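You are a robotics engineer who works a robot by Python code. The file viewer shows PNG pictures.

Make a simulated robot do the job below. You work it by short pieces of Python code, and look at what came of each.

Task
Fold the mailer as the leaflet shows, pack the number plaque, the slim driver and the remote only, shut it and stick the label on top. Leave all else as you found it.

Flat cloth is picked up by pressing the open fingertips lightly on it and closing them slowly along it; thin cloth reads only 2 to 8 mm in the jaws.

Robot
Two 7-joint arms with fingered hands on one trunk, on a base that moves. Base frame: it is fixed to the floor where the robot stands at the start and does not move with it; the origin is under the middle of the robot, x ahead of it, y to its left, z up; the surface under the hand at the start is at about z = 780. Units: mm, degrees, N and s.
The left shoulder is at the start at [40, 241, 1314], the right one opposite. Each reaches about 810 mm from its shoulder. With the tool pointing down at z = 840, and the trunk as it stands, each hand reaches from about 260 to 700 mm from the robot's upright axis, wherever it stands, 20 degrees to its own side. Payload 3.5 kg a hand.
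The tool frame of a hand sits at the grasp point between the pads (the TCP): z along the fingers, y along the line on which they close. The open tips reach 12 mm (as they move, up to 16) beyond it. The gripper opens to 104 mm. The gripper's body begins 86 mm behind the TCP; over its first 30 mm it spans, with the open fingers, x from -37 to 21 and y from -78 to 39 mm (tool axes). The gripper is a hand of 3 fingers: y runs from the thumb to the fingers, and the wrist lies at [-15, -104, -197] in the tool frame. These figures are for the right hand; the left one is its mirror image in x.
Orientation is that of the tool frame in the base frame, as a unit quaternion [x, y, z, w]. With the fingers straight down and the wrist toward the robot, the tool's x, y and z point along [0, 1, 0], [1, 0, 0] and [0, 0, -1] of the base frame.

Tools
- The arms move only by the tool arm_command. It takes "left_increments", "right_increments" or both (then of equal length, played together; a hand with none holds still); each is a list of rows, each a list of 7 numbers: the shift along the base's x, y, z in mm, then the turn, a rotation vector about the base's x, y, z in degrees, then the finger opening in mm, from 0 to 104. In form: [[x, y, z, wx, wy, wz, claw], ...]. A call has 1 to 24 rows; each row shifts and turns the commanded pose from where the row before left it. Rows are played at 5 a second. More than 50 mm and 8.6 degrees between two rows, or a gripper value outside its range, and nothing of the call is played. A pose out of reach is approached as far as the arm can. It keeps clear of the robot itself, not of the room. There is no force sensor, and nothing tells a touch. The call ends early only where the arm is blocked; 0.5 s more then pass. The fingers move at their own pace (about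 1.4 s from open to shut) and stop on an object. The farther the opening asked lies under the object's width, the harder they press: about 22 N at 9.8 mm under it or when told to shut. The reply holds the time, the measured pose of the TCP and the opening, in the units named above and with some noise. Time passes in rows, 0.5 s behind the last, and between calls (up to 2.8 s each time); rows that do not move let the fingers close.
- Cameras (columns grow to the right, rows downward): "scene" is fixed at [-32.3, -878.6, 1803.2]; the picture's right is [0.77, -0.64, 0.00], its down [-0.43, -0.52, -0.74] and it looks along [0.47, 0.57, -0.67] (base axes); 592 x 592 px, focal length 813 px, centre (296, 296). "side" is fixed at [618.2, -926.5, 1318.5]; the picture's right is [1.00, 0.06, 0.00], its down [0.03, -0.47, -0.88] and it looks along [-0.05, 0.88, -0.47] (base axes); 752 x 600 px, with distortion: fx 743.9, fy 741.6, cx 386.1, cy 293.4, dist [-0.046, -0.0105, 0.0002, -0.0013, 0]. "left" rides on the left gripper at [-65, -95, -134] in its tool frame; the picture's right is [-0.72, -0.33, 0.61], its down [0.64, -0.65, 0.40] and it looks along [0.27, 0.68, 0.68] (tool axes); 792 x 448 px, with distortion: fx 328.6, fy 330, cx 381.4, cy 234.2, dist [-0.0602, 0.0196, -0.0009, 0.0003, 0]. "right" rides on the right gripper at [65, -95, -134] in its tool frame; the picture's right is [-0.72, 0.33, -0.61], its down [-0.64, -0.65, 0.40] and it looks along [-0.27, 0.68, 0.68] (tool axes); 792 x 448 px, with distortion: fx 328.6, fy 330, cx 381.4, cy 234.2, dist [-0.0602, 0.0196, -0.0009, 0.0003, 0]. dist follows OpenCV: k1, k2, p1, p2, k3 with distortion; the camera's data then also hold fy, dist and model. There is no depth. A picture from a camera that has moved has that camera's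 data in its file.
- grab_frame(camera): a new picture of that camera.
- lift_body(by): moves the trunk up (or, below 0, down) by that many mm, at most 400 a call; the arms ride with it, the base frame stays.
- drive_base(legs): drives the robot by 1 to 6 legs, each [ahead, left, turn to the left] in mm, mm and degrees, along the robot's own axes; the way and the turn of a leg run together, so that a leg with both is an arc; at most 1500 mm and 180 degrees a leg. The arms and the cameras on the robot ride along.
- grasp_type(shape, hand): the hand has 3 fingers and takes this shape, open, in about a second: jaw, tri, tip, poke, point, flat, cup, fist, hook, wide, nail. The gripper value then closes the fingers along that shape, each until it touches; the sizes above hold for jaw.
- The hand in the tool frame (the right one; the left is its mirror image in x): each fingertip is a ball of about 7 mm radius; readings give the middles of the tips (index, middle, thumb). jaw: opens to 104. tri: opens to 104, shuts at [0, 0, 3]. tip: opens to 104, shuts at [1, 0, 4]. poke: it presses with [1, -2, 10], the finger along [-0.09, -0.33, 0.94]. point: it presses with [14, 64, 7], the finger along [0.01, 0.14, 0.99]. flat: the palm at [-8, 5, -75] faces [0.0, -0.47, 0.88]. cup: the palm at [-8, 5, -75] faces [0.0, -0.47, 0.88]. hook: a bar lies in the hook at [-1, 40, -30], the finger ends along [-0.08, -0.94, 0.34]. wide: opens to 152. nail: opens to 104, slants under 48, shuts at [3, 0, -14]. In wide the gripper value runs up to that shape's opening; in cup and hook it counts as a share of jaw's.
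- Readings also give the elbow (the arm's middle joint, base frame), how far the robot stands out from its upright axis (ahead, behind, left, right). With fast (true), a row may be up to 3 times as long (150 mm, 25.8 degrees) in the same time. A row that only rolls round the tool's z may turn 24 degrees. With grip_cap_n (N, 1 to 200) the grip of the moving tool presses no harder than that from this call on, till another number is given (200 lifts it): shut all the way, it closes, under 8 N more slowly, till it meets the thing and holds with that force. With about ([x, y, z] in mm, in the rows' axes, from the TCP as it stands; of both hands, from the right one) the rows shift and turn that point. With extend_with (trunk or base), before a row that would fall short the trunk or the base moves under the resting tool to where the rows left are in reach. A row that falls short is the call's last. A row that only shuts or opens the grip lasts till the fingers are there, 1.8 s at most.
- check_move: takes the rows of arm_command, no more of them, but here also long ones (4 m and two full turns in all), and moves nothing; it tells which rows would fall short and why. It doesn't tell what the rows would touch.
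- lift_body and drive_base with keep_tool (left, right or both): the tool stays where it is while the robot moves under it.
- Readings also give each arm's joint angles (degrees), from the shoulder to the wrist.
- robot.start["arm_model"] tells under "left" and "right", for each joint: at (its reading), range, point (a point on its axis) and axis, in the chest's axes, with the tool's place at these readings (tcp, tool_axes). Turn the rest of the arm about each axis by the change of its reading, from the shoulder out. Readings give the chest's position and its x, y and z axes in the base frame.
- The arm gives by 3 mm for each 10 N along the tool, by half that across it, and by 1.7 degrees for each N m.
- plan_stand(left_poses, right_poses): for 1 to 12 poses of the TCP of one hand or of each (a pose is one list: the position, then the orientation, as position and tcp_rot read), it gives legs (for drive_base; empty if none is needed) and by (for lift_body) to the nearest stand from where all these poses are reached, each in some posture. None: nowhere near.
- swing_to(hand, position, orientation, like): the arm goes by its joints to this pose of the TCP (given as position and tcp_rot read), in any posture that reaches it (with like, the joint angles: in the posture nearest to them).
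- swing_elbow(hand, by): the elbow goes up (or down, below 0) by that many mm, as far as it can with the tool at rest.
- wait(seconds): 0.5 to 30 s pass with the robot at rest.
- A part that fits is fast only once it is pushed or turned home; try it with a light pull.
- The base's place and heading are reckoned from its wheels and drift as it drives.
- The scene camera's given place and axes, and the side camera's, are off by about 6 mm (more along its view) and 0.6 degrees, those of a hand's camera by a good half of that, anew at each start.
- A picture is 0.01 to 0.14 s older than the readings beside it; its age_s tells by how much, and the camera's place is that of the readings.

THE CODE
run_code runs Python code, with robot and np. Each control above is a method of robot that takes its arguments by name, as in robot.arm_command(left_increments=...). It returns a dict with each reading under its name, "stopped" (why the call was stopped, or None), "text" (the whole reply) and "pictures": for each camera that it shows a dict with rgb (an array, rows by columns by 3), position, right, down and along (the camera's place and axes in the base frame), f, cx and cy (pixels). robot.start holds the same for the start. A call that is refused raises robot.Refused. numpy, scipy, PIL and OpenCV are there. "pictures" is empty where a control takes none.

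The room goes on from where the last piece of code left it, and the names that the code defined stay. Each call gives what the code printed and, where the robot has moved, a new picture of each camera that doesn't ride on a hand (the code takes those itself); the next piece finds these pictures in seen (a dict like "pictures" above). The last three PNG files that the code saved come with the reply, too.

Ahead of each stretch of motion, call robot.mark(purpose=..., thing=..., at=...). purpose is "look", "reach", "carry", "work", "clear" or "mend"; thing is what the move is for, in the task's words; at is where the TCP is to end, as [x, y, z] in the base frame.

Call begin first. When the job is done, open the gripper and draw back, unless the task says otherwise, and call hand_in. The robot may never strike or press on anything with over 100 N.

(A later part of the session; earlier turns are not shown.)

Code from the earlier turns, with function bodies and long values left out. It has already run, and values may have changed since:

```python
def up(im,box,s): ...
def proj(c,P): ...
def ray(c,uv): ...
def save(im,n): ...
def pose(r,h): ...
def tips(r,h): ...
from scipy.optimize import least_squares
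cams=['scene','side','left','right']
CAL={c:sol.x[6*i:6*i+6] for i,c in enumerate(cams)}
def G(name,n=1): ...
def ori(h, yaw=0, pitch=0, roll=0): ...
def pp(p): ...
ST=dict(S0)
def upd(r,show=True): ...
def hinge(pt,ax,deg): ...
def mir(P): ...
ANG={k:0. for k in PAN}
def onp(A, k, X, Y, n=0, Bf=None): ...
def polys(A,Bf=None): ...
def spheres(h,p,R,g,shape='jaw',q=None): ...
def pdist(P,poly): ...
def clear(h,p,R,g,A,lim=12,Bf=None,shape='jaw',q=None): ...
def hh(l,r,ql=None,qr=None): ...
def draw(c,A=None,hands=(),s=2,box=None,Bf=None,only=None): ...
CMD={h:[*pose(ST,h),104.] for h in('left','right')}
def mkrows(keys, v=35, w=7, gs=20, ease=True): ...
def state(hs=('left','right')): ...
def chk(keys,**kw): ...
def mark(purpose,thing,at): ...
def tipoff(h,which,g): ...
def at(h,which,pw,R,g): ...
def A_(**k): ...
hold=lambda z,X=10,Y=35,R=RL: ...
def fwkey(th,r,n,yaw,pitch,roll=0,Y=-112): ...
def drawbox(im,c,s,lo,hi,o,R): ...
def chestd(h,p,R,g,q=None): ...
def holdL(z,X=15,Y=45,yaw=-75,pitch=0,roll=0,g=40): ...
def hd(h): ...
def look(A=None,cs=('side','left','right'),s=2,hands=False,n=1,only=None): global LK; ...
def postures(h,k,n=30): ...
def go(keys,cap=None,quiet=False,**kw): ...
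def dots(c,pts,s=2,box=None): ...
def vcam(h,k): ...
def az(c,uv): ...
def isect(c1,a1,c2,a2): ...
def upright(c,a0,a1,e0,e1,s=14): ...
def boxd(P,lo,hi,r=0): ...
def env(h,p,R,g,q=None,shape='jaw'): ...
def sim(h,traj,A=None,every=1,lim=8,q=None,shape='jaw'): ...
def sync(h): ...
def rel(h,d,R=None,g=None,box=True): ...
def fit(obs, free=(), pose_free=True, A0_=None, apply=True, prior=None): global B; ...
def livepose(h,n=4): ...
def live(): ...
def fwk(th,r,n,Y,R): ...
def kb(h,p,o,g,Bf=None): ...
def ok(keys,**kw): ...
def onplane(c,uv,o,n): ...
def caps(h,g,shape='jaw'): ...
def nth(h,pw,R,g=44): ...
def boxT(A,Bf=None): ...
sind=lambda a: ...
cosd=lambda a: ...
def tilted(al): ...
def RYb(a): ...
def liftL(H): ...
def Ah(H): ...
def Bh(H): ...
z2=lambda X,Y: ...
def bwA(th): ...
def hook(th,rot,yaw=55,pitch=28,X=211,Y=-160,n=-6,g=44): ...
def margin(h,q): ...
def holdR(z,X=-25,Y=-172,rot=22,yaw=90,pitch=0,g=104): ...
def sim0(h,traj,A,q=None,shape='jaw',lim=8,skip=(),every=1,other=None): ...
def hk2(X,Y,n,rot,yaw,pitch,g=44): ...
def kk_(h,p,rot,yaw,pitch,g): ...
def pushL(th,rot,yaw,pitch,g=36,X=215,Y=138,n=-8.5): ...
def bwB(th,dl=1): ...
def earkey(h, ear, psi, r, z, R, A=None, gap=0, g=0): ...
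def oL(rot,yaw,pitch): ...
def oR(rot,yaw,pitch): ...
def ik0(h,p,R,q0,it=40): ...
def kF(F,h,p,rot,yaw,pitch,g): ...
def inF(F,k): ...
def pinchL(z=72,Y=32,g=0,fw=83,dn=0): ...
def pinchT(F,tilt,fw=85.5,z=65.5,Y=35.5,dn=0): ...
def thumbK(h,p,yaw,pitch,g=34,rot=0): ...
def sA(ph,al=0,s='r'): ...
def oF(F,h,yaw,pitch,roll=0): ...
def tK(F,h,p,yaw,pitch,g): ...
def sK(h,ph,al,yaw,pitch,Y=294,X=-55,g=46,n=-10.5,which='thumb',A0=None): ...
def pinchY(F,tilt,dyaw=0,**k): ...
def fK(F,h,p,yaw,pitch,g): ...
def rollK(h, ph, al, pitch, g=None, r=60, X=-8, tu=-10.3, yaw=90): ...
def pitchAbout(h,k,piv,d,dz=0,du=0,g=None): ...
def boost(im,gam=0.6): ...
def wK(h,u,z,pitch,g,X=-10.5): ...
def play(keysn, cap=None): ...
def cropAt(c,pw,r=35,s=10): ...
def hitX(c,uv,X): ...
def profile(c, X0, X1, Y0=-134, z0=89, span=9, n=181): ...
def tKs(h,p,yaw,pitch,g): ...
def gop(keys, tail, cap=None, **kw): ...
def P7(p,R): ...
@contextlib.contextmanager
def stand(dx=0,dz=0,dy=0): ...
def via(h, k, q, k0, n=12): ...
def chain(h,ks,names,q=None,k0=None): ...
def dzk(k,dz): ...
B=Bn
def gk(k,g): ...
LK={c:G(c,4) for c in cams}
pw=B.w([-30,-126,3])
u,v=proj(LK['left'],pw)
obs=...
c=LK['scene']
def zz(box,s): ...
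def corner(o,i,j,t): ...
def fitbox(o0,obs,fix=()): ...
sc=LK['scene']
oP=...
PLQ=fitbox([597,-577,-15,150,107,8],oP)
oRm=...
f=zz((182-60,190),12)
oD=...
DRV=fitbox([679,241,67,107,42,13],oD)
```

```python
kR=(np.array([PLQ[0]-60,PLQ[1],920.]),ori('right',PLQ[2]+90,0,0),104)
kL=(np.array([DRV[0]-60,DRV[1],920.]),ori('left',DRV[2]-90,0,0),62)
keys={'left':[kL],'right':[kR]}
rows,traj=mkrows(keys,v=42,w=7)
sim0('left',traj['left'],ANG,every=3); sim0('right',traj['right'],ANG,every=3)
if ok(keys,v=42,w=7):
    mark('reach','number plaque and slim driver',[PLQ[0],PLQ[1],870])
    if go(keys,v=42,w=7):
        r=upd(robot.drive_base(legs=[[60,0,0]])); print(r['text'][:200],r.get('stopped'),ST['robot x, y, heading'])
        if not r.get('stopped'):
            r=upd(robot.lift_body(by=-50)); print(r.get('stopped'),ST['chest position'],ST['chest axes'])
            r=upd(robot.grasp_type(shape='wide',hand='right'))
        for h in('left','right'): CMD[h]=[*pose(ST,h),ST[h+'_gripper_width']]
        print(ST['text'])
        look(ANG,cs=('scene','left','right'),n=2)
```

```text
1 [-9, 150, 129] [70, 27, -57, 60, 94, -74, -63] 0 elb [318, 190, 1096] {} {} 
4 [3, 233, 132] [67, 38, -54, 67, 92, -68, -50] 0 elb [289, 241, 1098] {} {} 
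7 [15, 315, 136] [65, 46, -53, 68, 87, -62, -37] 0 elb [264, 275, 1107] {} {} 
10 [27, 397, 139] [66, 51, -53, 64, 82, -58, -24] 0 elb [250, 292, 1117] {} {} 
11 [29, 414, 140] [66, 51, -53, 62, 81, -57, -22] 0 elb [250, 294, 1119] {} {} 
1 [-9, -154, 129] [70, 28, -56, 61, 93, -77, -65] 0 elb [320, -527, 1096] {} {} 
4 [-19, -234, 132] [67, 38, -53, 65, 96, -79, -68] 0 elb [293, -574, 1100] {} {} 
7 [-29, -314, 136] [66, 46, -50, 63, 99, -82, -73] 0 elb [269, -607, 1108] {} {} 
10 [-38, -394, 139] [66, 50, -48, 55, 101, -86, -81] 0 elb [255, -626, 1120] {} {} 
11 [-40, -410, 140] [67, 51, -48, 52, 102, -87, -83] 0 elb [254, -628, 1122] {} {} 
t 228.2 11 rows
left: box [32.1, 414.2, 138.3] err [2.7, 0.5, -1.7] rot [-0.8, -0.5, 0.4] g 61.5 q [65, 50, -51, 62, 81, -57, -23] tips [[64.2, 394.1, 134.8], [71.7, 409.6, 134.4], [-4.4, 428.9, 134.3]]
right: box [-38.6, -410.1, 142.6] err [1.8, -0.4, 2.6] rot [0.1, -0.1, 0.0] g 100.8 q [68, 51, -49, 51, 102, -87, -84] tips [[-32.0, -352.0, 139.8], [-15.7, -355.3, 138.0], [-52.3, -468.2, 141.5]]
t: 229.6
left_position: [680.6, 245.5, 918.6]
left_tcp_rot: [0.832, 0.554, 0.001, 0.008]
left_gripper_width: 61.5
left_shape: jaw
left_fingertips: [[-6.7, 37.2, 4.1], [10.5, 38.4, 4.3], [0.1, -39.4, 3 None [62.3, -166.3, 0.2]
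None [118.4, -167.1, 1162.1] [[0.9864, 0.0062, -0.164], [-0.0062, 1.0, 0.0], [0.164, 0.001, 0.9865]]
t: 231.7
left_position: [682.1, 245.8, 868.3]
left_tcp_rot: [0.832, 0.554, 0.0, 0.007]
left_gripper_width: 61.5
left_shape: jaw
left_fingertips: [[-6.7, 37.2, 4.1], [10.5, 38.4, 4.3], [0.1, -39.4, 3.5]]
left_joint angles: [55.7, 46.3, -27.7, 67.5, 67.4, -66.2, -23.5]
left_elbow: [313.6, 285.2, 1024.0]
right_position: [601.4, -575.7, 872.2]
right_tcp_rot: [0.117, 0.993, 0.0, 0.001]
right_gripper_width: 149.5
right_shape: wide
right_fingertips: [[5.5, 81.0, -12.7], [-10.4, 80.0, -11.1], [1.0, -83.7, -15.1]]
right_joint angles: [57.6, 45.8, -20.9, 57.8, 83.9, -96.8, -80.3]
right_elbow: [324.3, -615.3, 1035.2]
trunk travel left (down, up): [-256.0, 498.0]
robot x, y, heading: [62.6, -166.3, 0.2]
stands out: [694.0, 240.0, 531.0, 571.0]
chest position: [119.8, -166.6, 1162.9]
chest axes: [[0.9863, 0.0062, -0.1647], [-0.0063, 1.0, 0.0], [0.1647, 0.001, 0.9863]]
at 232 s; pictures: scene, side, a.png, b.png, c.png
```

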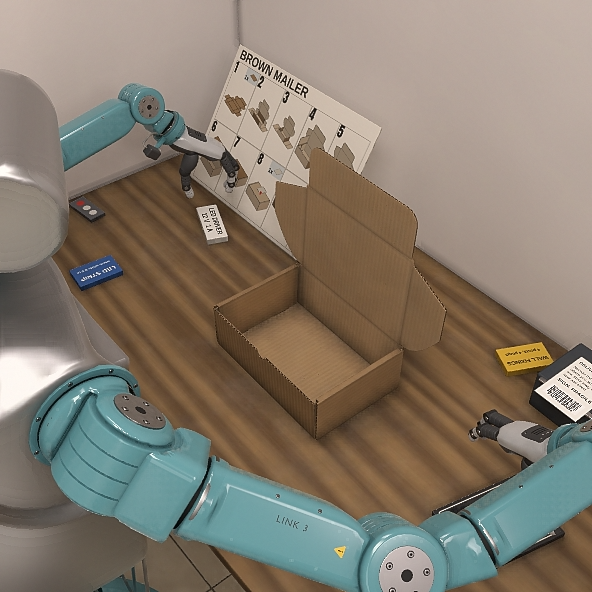

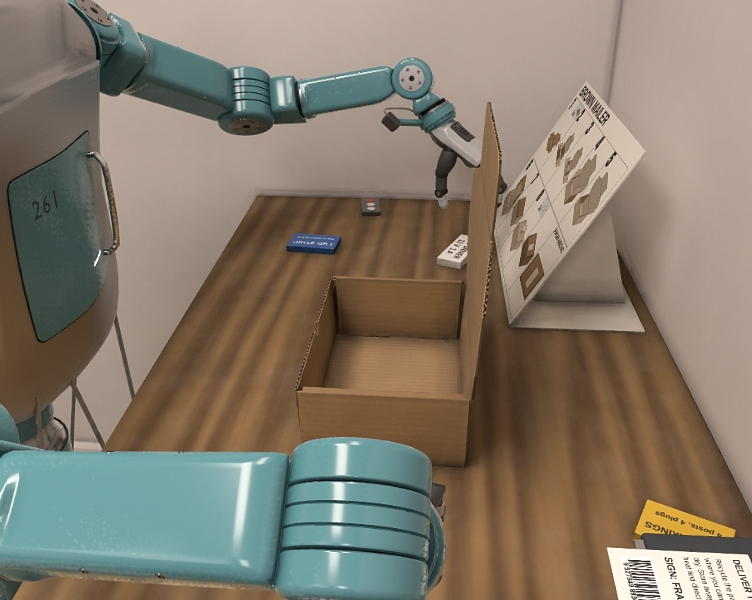

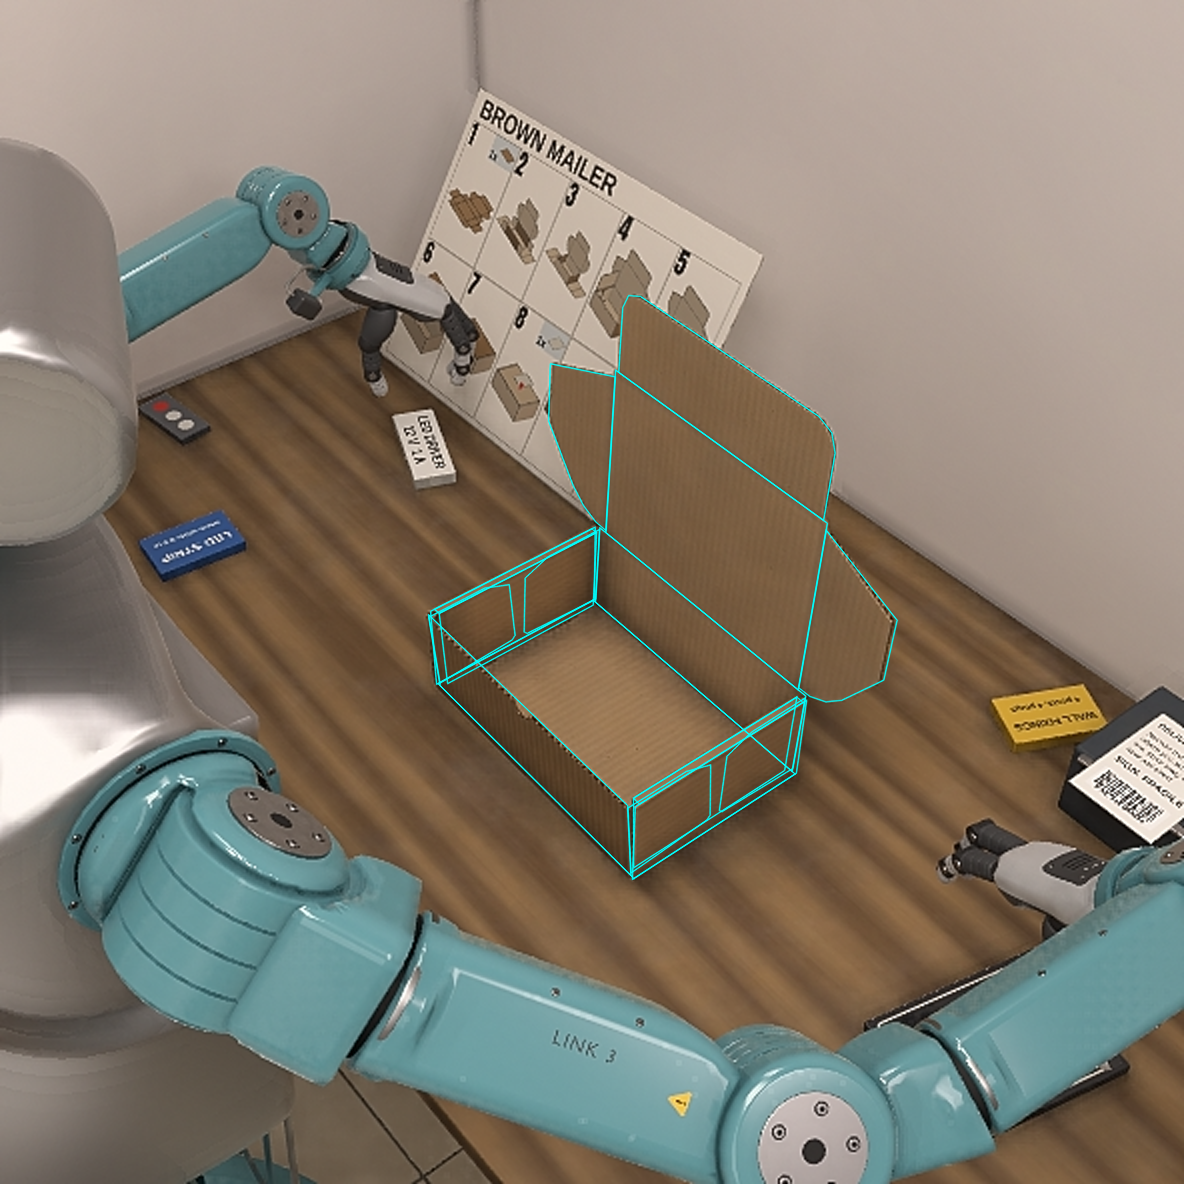

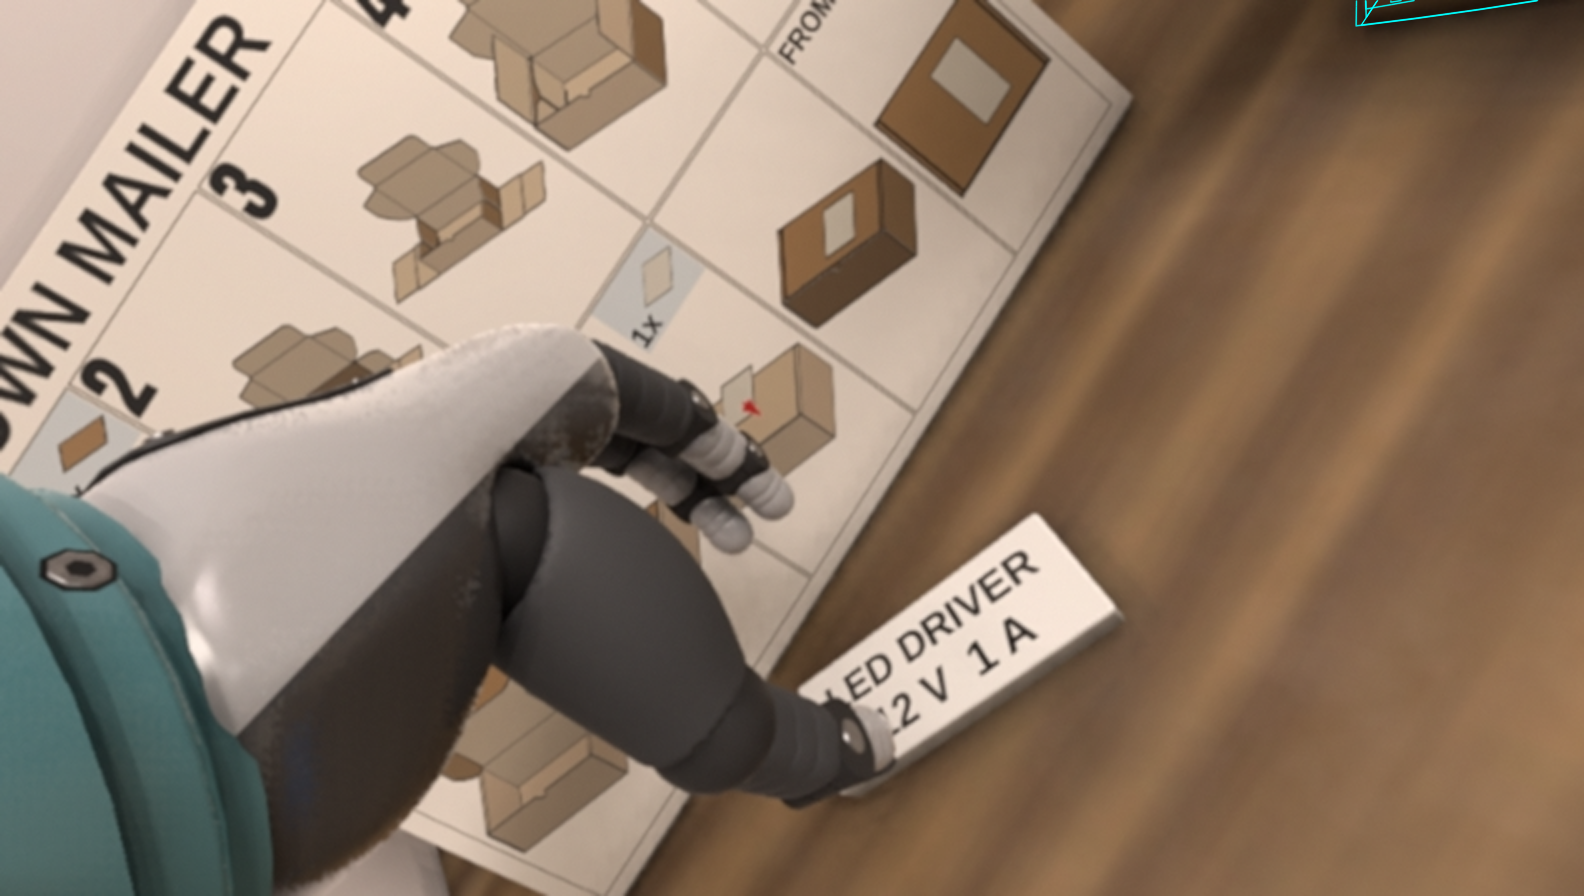

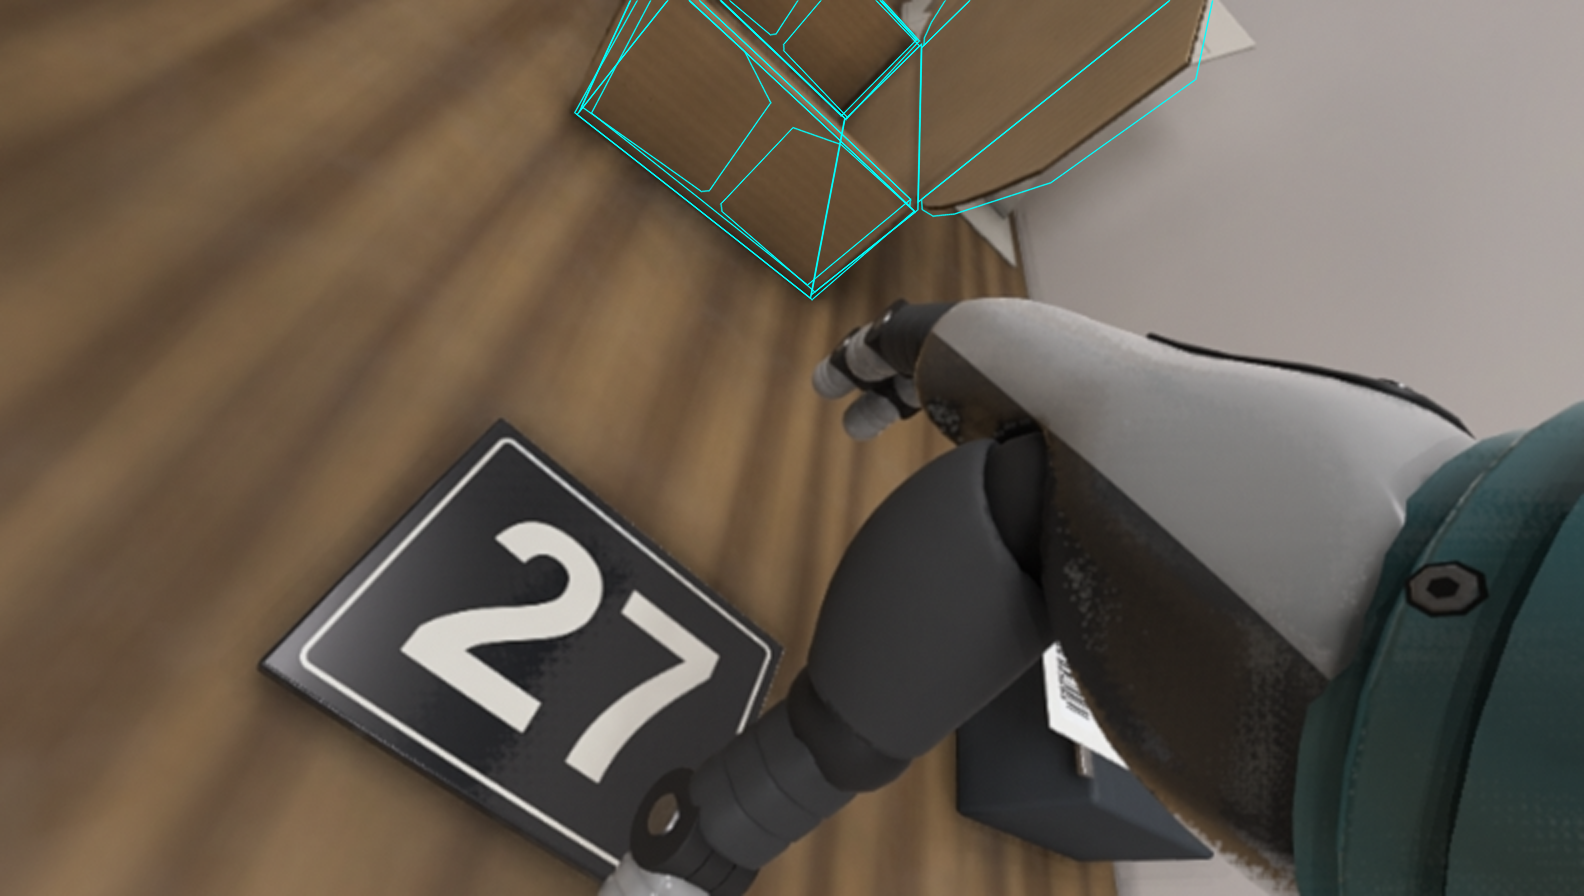

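```python
cr=LK['right']; cl=LK['left']
PLQ2=fitbox(PLQ,[(cr,(-1,1,1),z2(502,419)),(cr,(1,1,1),z2(784,648)),(cr,(-1,-1,1),z2(259,664))],fix=(3,4,5))
DRV2=fitbox(DRV,[(cl,(-1,-1,1),z2(1036,513)),(cl,(-1,1,1),z2(1119,610)),(cl,(1,-1,1),z2(798,688)),(cl,(-1,1,0),z2(1124,621)),(cl,(1,1,0),z2(855,798))],fix=(3,4))
# rectify the FROM ABOVE picture
und=lambda c,uv:(lambda d:np.array([d@c['right'],d@c['down']])/(d@c['along']))(ray(c,uv))
src=np.array([und(cl,z2(*p)) for p in[(875,124),(962,196),(1049,61),(966,-9)]],np.float32)
a=np.array([745,780.]);b=np.array([893,1045.]);d=(b-a)/np.linalg.norm(b-a)
def onleaf(uv):
    o=np.array(cl['position']); v=ray(cl,uv); n=np.array([-d[1],0,d[0]]); t=(np.array([745,0,780])-o)@n/(v@n); p=o+v*t; return np.array([-p[1],(p[[0,2]]-a)@d])
Pb=np.array([onleaf(z2(*p)) for p in[(875,124),(962,196),(1049,61)]]); Pl=np.array([onleaf(z2(*p)) for p in[(930,77),(986,124),(1010,86),(956,37)]])
ex=Pb[2]-Pb[1]; ey=Pb[0]-Pb[1]; print(pp(ex),pp(ey)); M=np.linalg.inv(np.c_[ex,ey])
print(np.round(np.array([M@(p-Pb[1]) for p in Pl])*[271,177]-[135.5,88.5],1))
save(up(cl['rgb'],(360,0,560,180),6),'a.png')
```

```text
[596.3, -577.8, -13.6, 150.5, 109.1, 8.5] res [0.9, 0.6, 0.4]
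[678.5, 242.1, 66.7, 111.5, 41.8, 10.8] res [0.6, 0.6, 1.1, 1.2, 0.6]
[72.4, 0.1] [-0.3, 47.4]
[[-19.6  57.9]
 [-17.6 -57.6]
 [ 57.9 -56.7]
 [ 58.8  58.5]]
at 232 s; pictures: a.png
```

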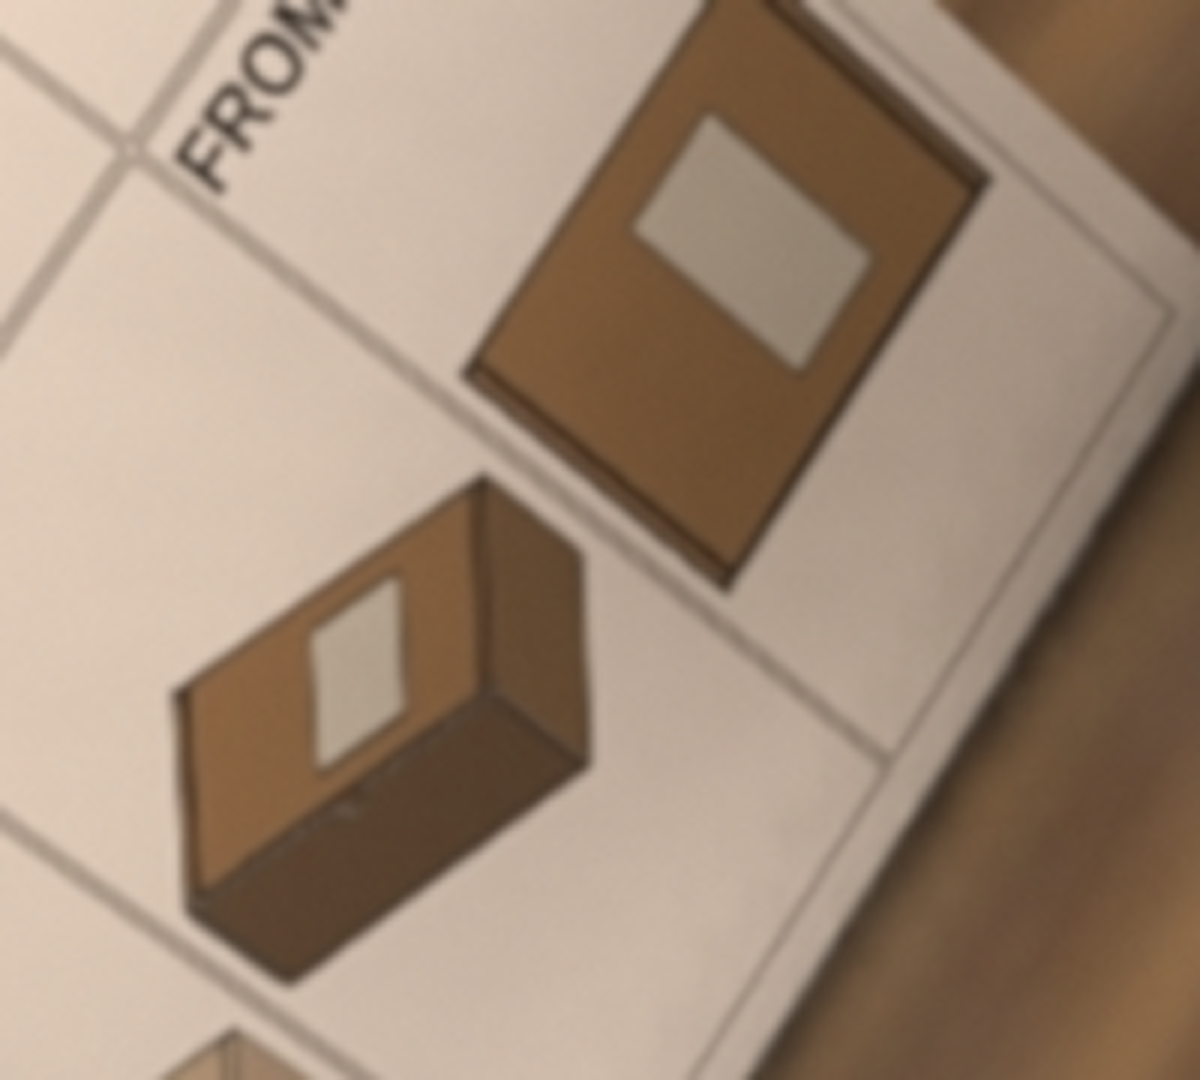

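```python
PLQ=(PLQ+PLQ2)/2; DRV=(DRV+DRV2)/2; ANG['dr']=7
def grip(o,z,h,g,dy=90,pitch=0): 
    R=ori(h,o[2]+dy,pitch,0); m=1 if h=='right' else -1
    return (np.array([o[0],o[1],z])-R@np.array([-1.2*m,-0.5,0]),R,g)
gR=grip(PLQ,788.0,'right',124,pitch=0.8); gL=grip(DRV,790.5,'left',60,dy=-90)
keys={'left':[dzk(gL,22),gL],'right':[dzk(gR,22),gR]}
if ok(keys,v=[24,9]):
    mark('reach','number plaque and slim driver',gR[0])
    go(keys,v=[24,9],gs=12)
    for h in('left','right'): print(h,pp(pose(ST,h)[0]),pp(tips(ST,h)),ST[h+'_fingertips'])
    look(None,cs=('left','right'))
```

```text
t 233.4 6 rows
left: box [87.5, 413.5, 12.0] err [-1.2, 0.9, 1.5] rot [-0.5, -0.2, -0.1] g 61.3 q [51, 42, -28, 60, 67, -58, -30] tips [[119.4, 393.1, 8.2], [127.1, 408.5, 7.9], [52.9, 427.7, 7.9]]
right: box [19.3, -410.8, 7.9] err [1.6, -3.3, -0.1] rot [0.0, 0.2, 0.2] g 123.6 q [54, 42, -22, 46, 82, -90, -92] tips [[28.7, -343.1, 12.4], [45.3, -346.3, 10.5], [4.1, -479.2, 10.8]]
left [677.9, 242.3, 792.0] [[709.4, 221.4, 788.2], [717.3, 236.7, 787.9], [643.5, 257.1, 787.9]] [[-6.7, 37.2, 4.1], [10.5, 38.4, 4.3], [0.0, -37.5, 3.8]]
right [597.7, -580.9, 787.9] [[608.1, -513.3, 792.4], [624.6, -516.8, 790.5], [581.5, -649.0, 790.8]] [[5.5, 68.2, -3.5], [-11.4, 68.6, -1.7], [0.1, -70.0, -3.9]]
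at 233 s; pictures: scene, side, a.png, b.png
```

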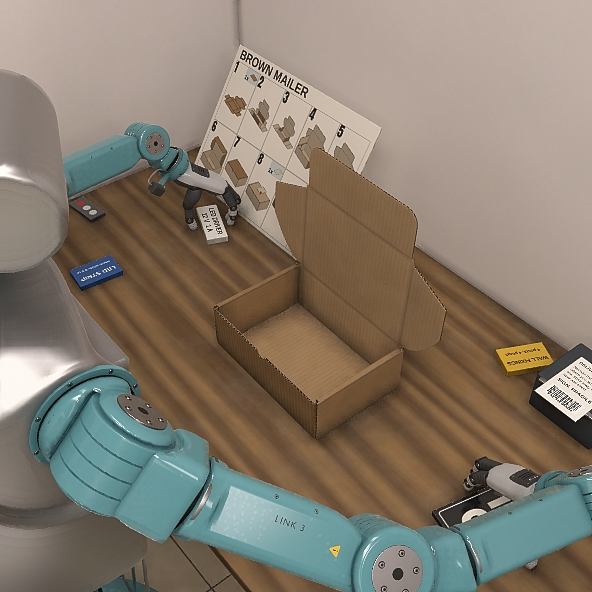

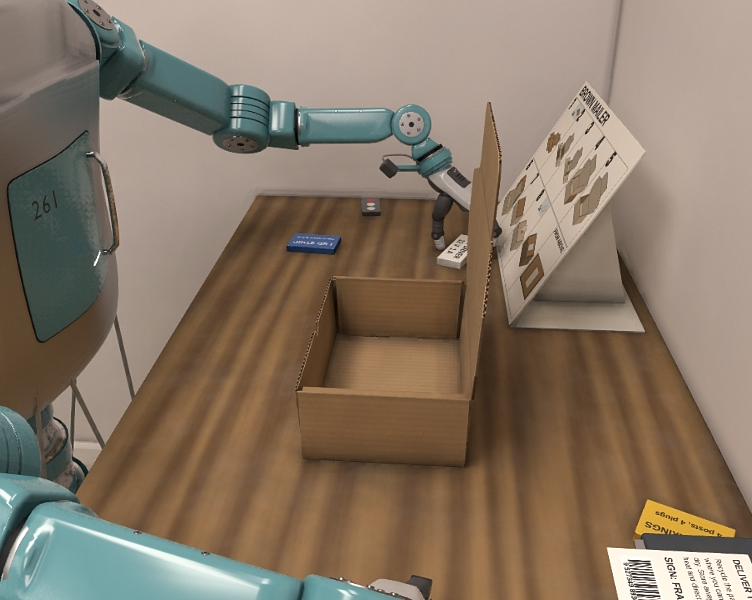

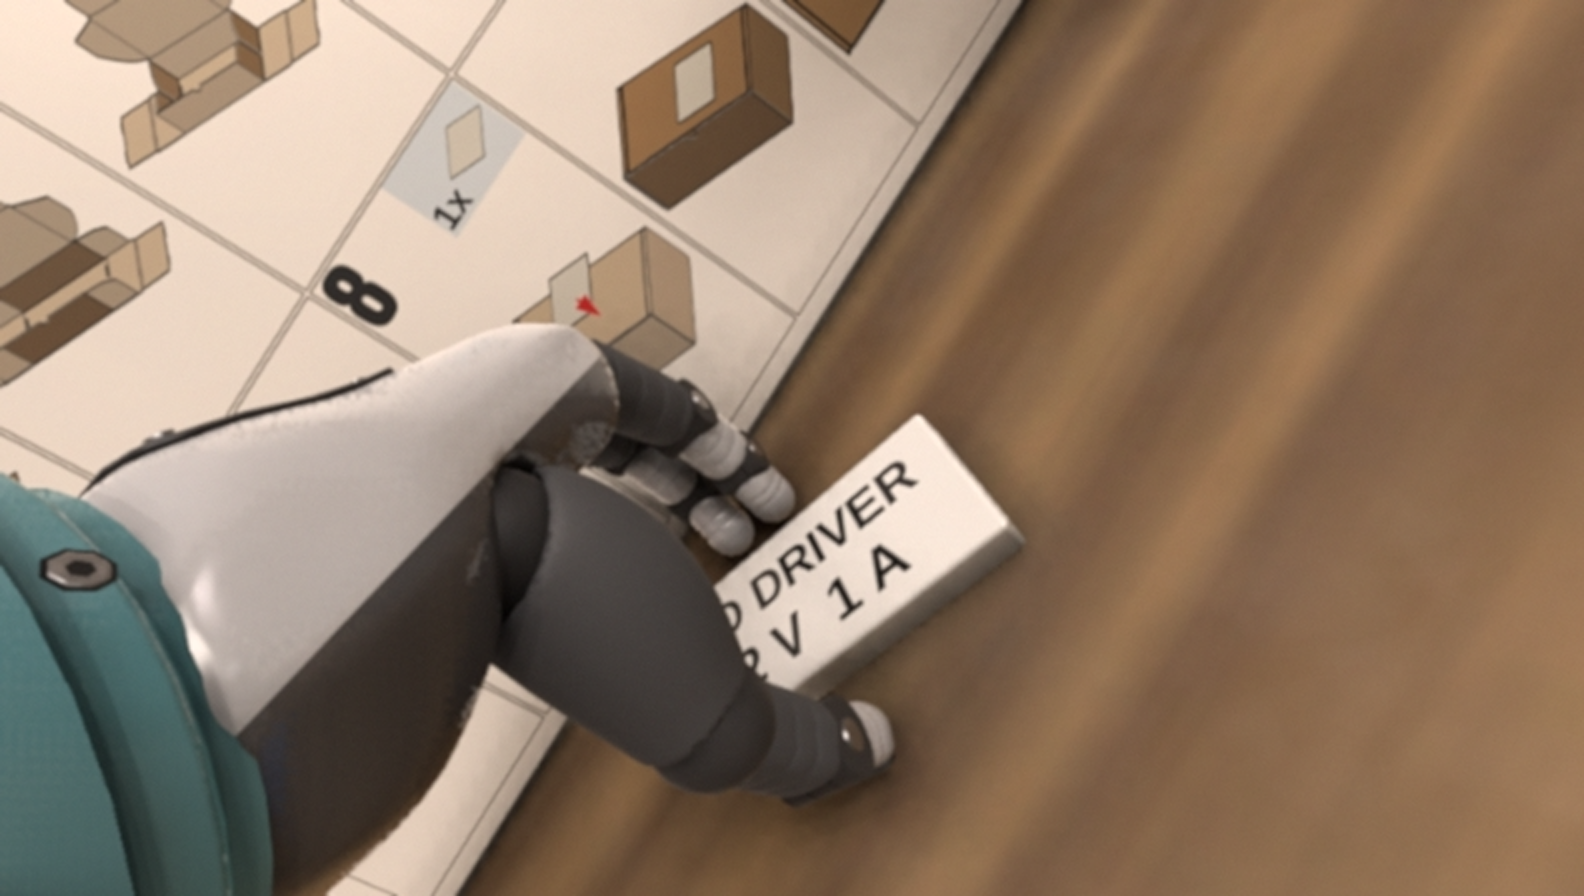

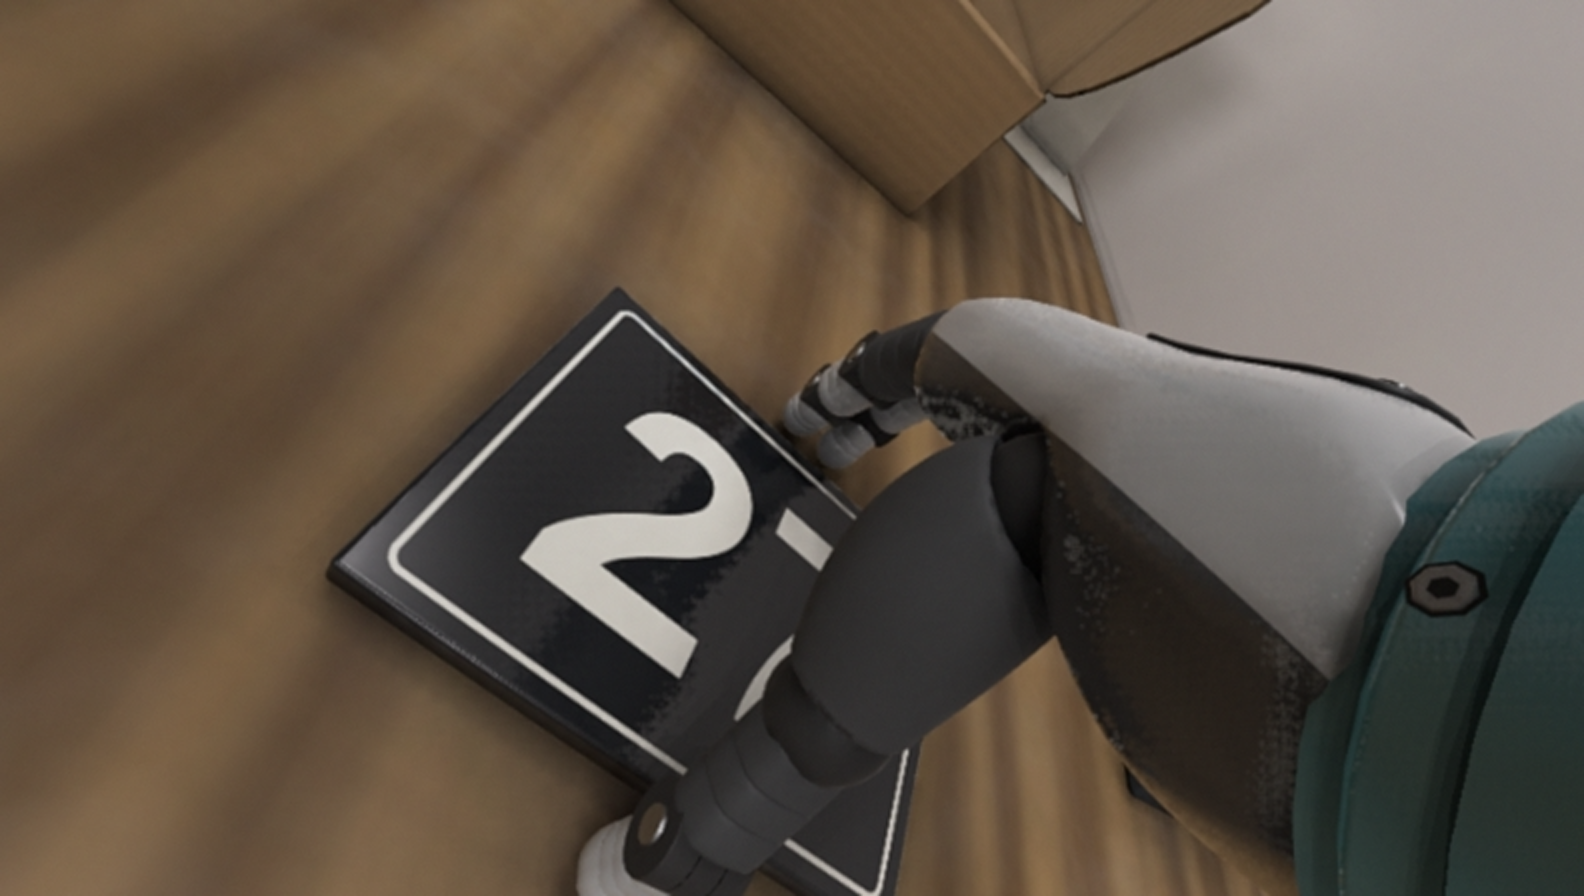

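```python
kR=(gR[0]+[-0.5,2,0],gR[1],94); kL=(gL[0]+[0.5,0,-0.7],gL[1],26)
mark('carry','number plaque and slim driver',kR[0]+[0,0,30])
play({'left':[(kL,3),(dzk(kL,10),2),(dzk(kL,30),2)],'right':[(kR,3),(dzk(kR,10),2),(dzk(kR,30),2)]})
for h in('left','right'): print(h,pp(pose(ST,h)[0]),pp(tips(ST,h)),ST[h+'_fingertips'])
look(None,cs=('left','right'))
```

```text
t 236.7
left: box [89.6, 411.0, 40.9] err [0.3, -1.6, 1.1] rot [0.0, -0.3, 0.0] g 33.2 q [52, 44, -28, 64, 66, -61, -26] tips [[106.4, 398.4, 37.3], [114.2, 411.8, 36.8], [61.5, 421.7, 37.6]]
right: box [17.0, -407.1, 37.7] err [-0.2, -1.6, -0.3] rot [0.1, 0.2, 0.2] g 94.0 q [53, 44, -20, 53, 83, -92, -86] tips [[23.1, -353.8, 34.8], [38.7, -356.7, 35.0], [5.5, -459.6, 33.5]]
left [679.9, 239.8, 820.9] [[696.5, 226.9, 817.3], [704.6, 240.2, 816.8], [652.0, 250.9, 817.6]] [[-5.3, 20.3, 3.7], [10.1, 22.5, 4.2], [-0.8, -30.0, 3.2]]
right [595.4, -577.2, 817.7] [[602.2, -524.0, 814.8], [617.8, -527.1, 815.0], [583.2, -629.5, 813.5]] [[5.6, 53.3, 3.8], [-10.3, 53.9, 3.5], [-0.2, -53.8, 3.4]]
at 237 s; pictures: scene, side, a.png, b.png
```

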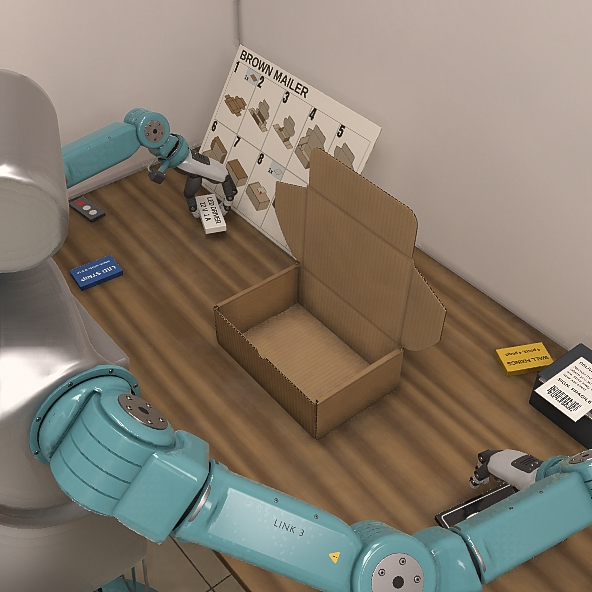

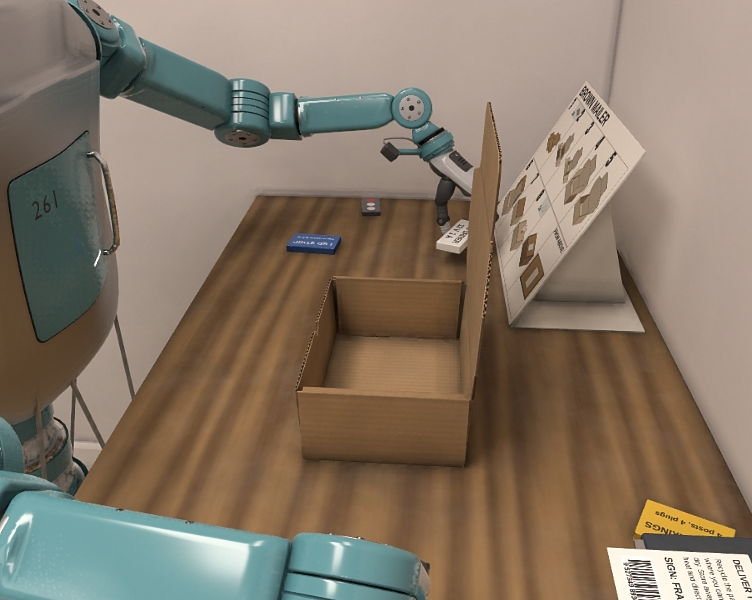

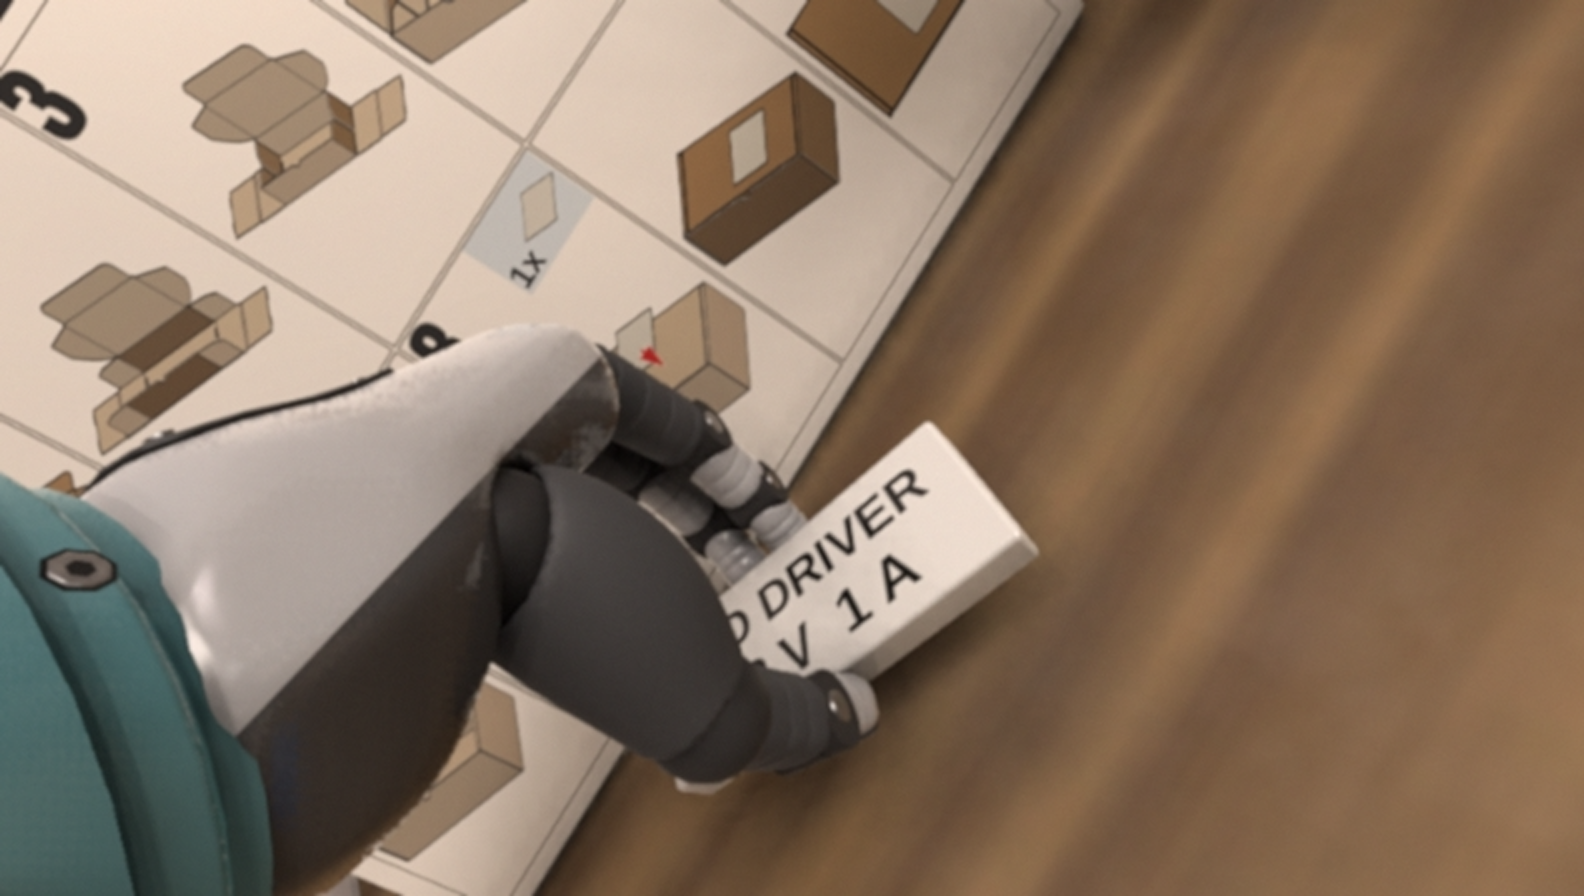

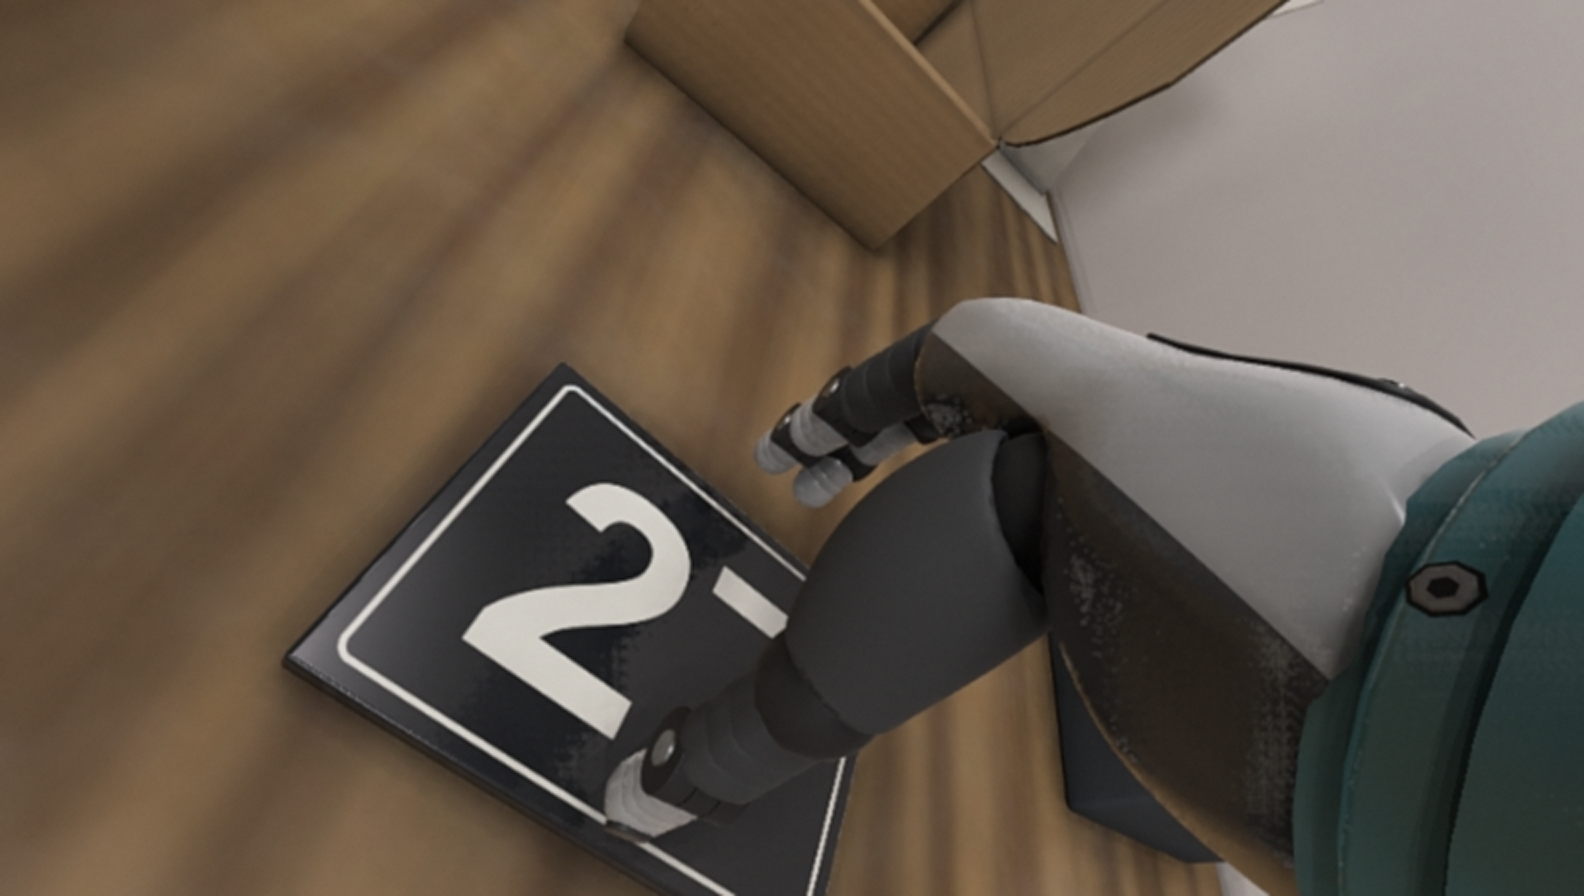

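```python
cr=G('right',4)
save(np.vstack([np.hstack([boost(up(cr['rgb'],(125,305,185,365),11),0.5),boost(up(cr['rgb'],(250,160,310,220),11),0.5)]),np.hstack([boost(up(cr['rgb'],(290,365,350,425),11),0.7),boost(up(cr['rgb'],(368,195,428,255),11),0.7)])]),'a.png')
print(pp(np.array(cr['position'])))
```

```text
[514.1, -657.0, 950.1]
at 237 s; pictures: a.png
```

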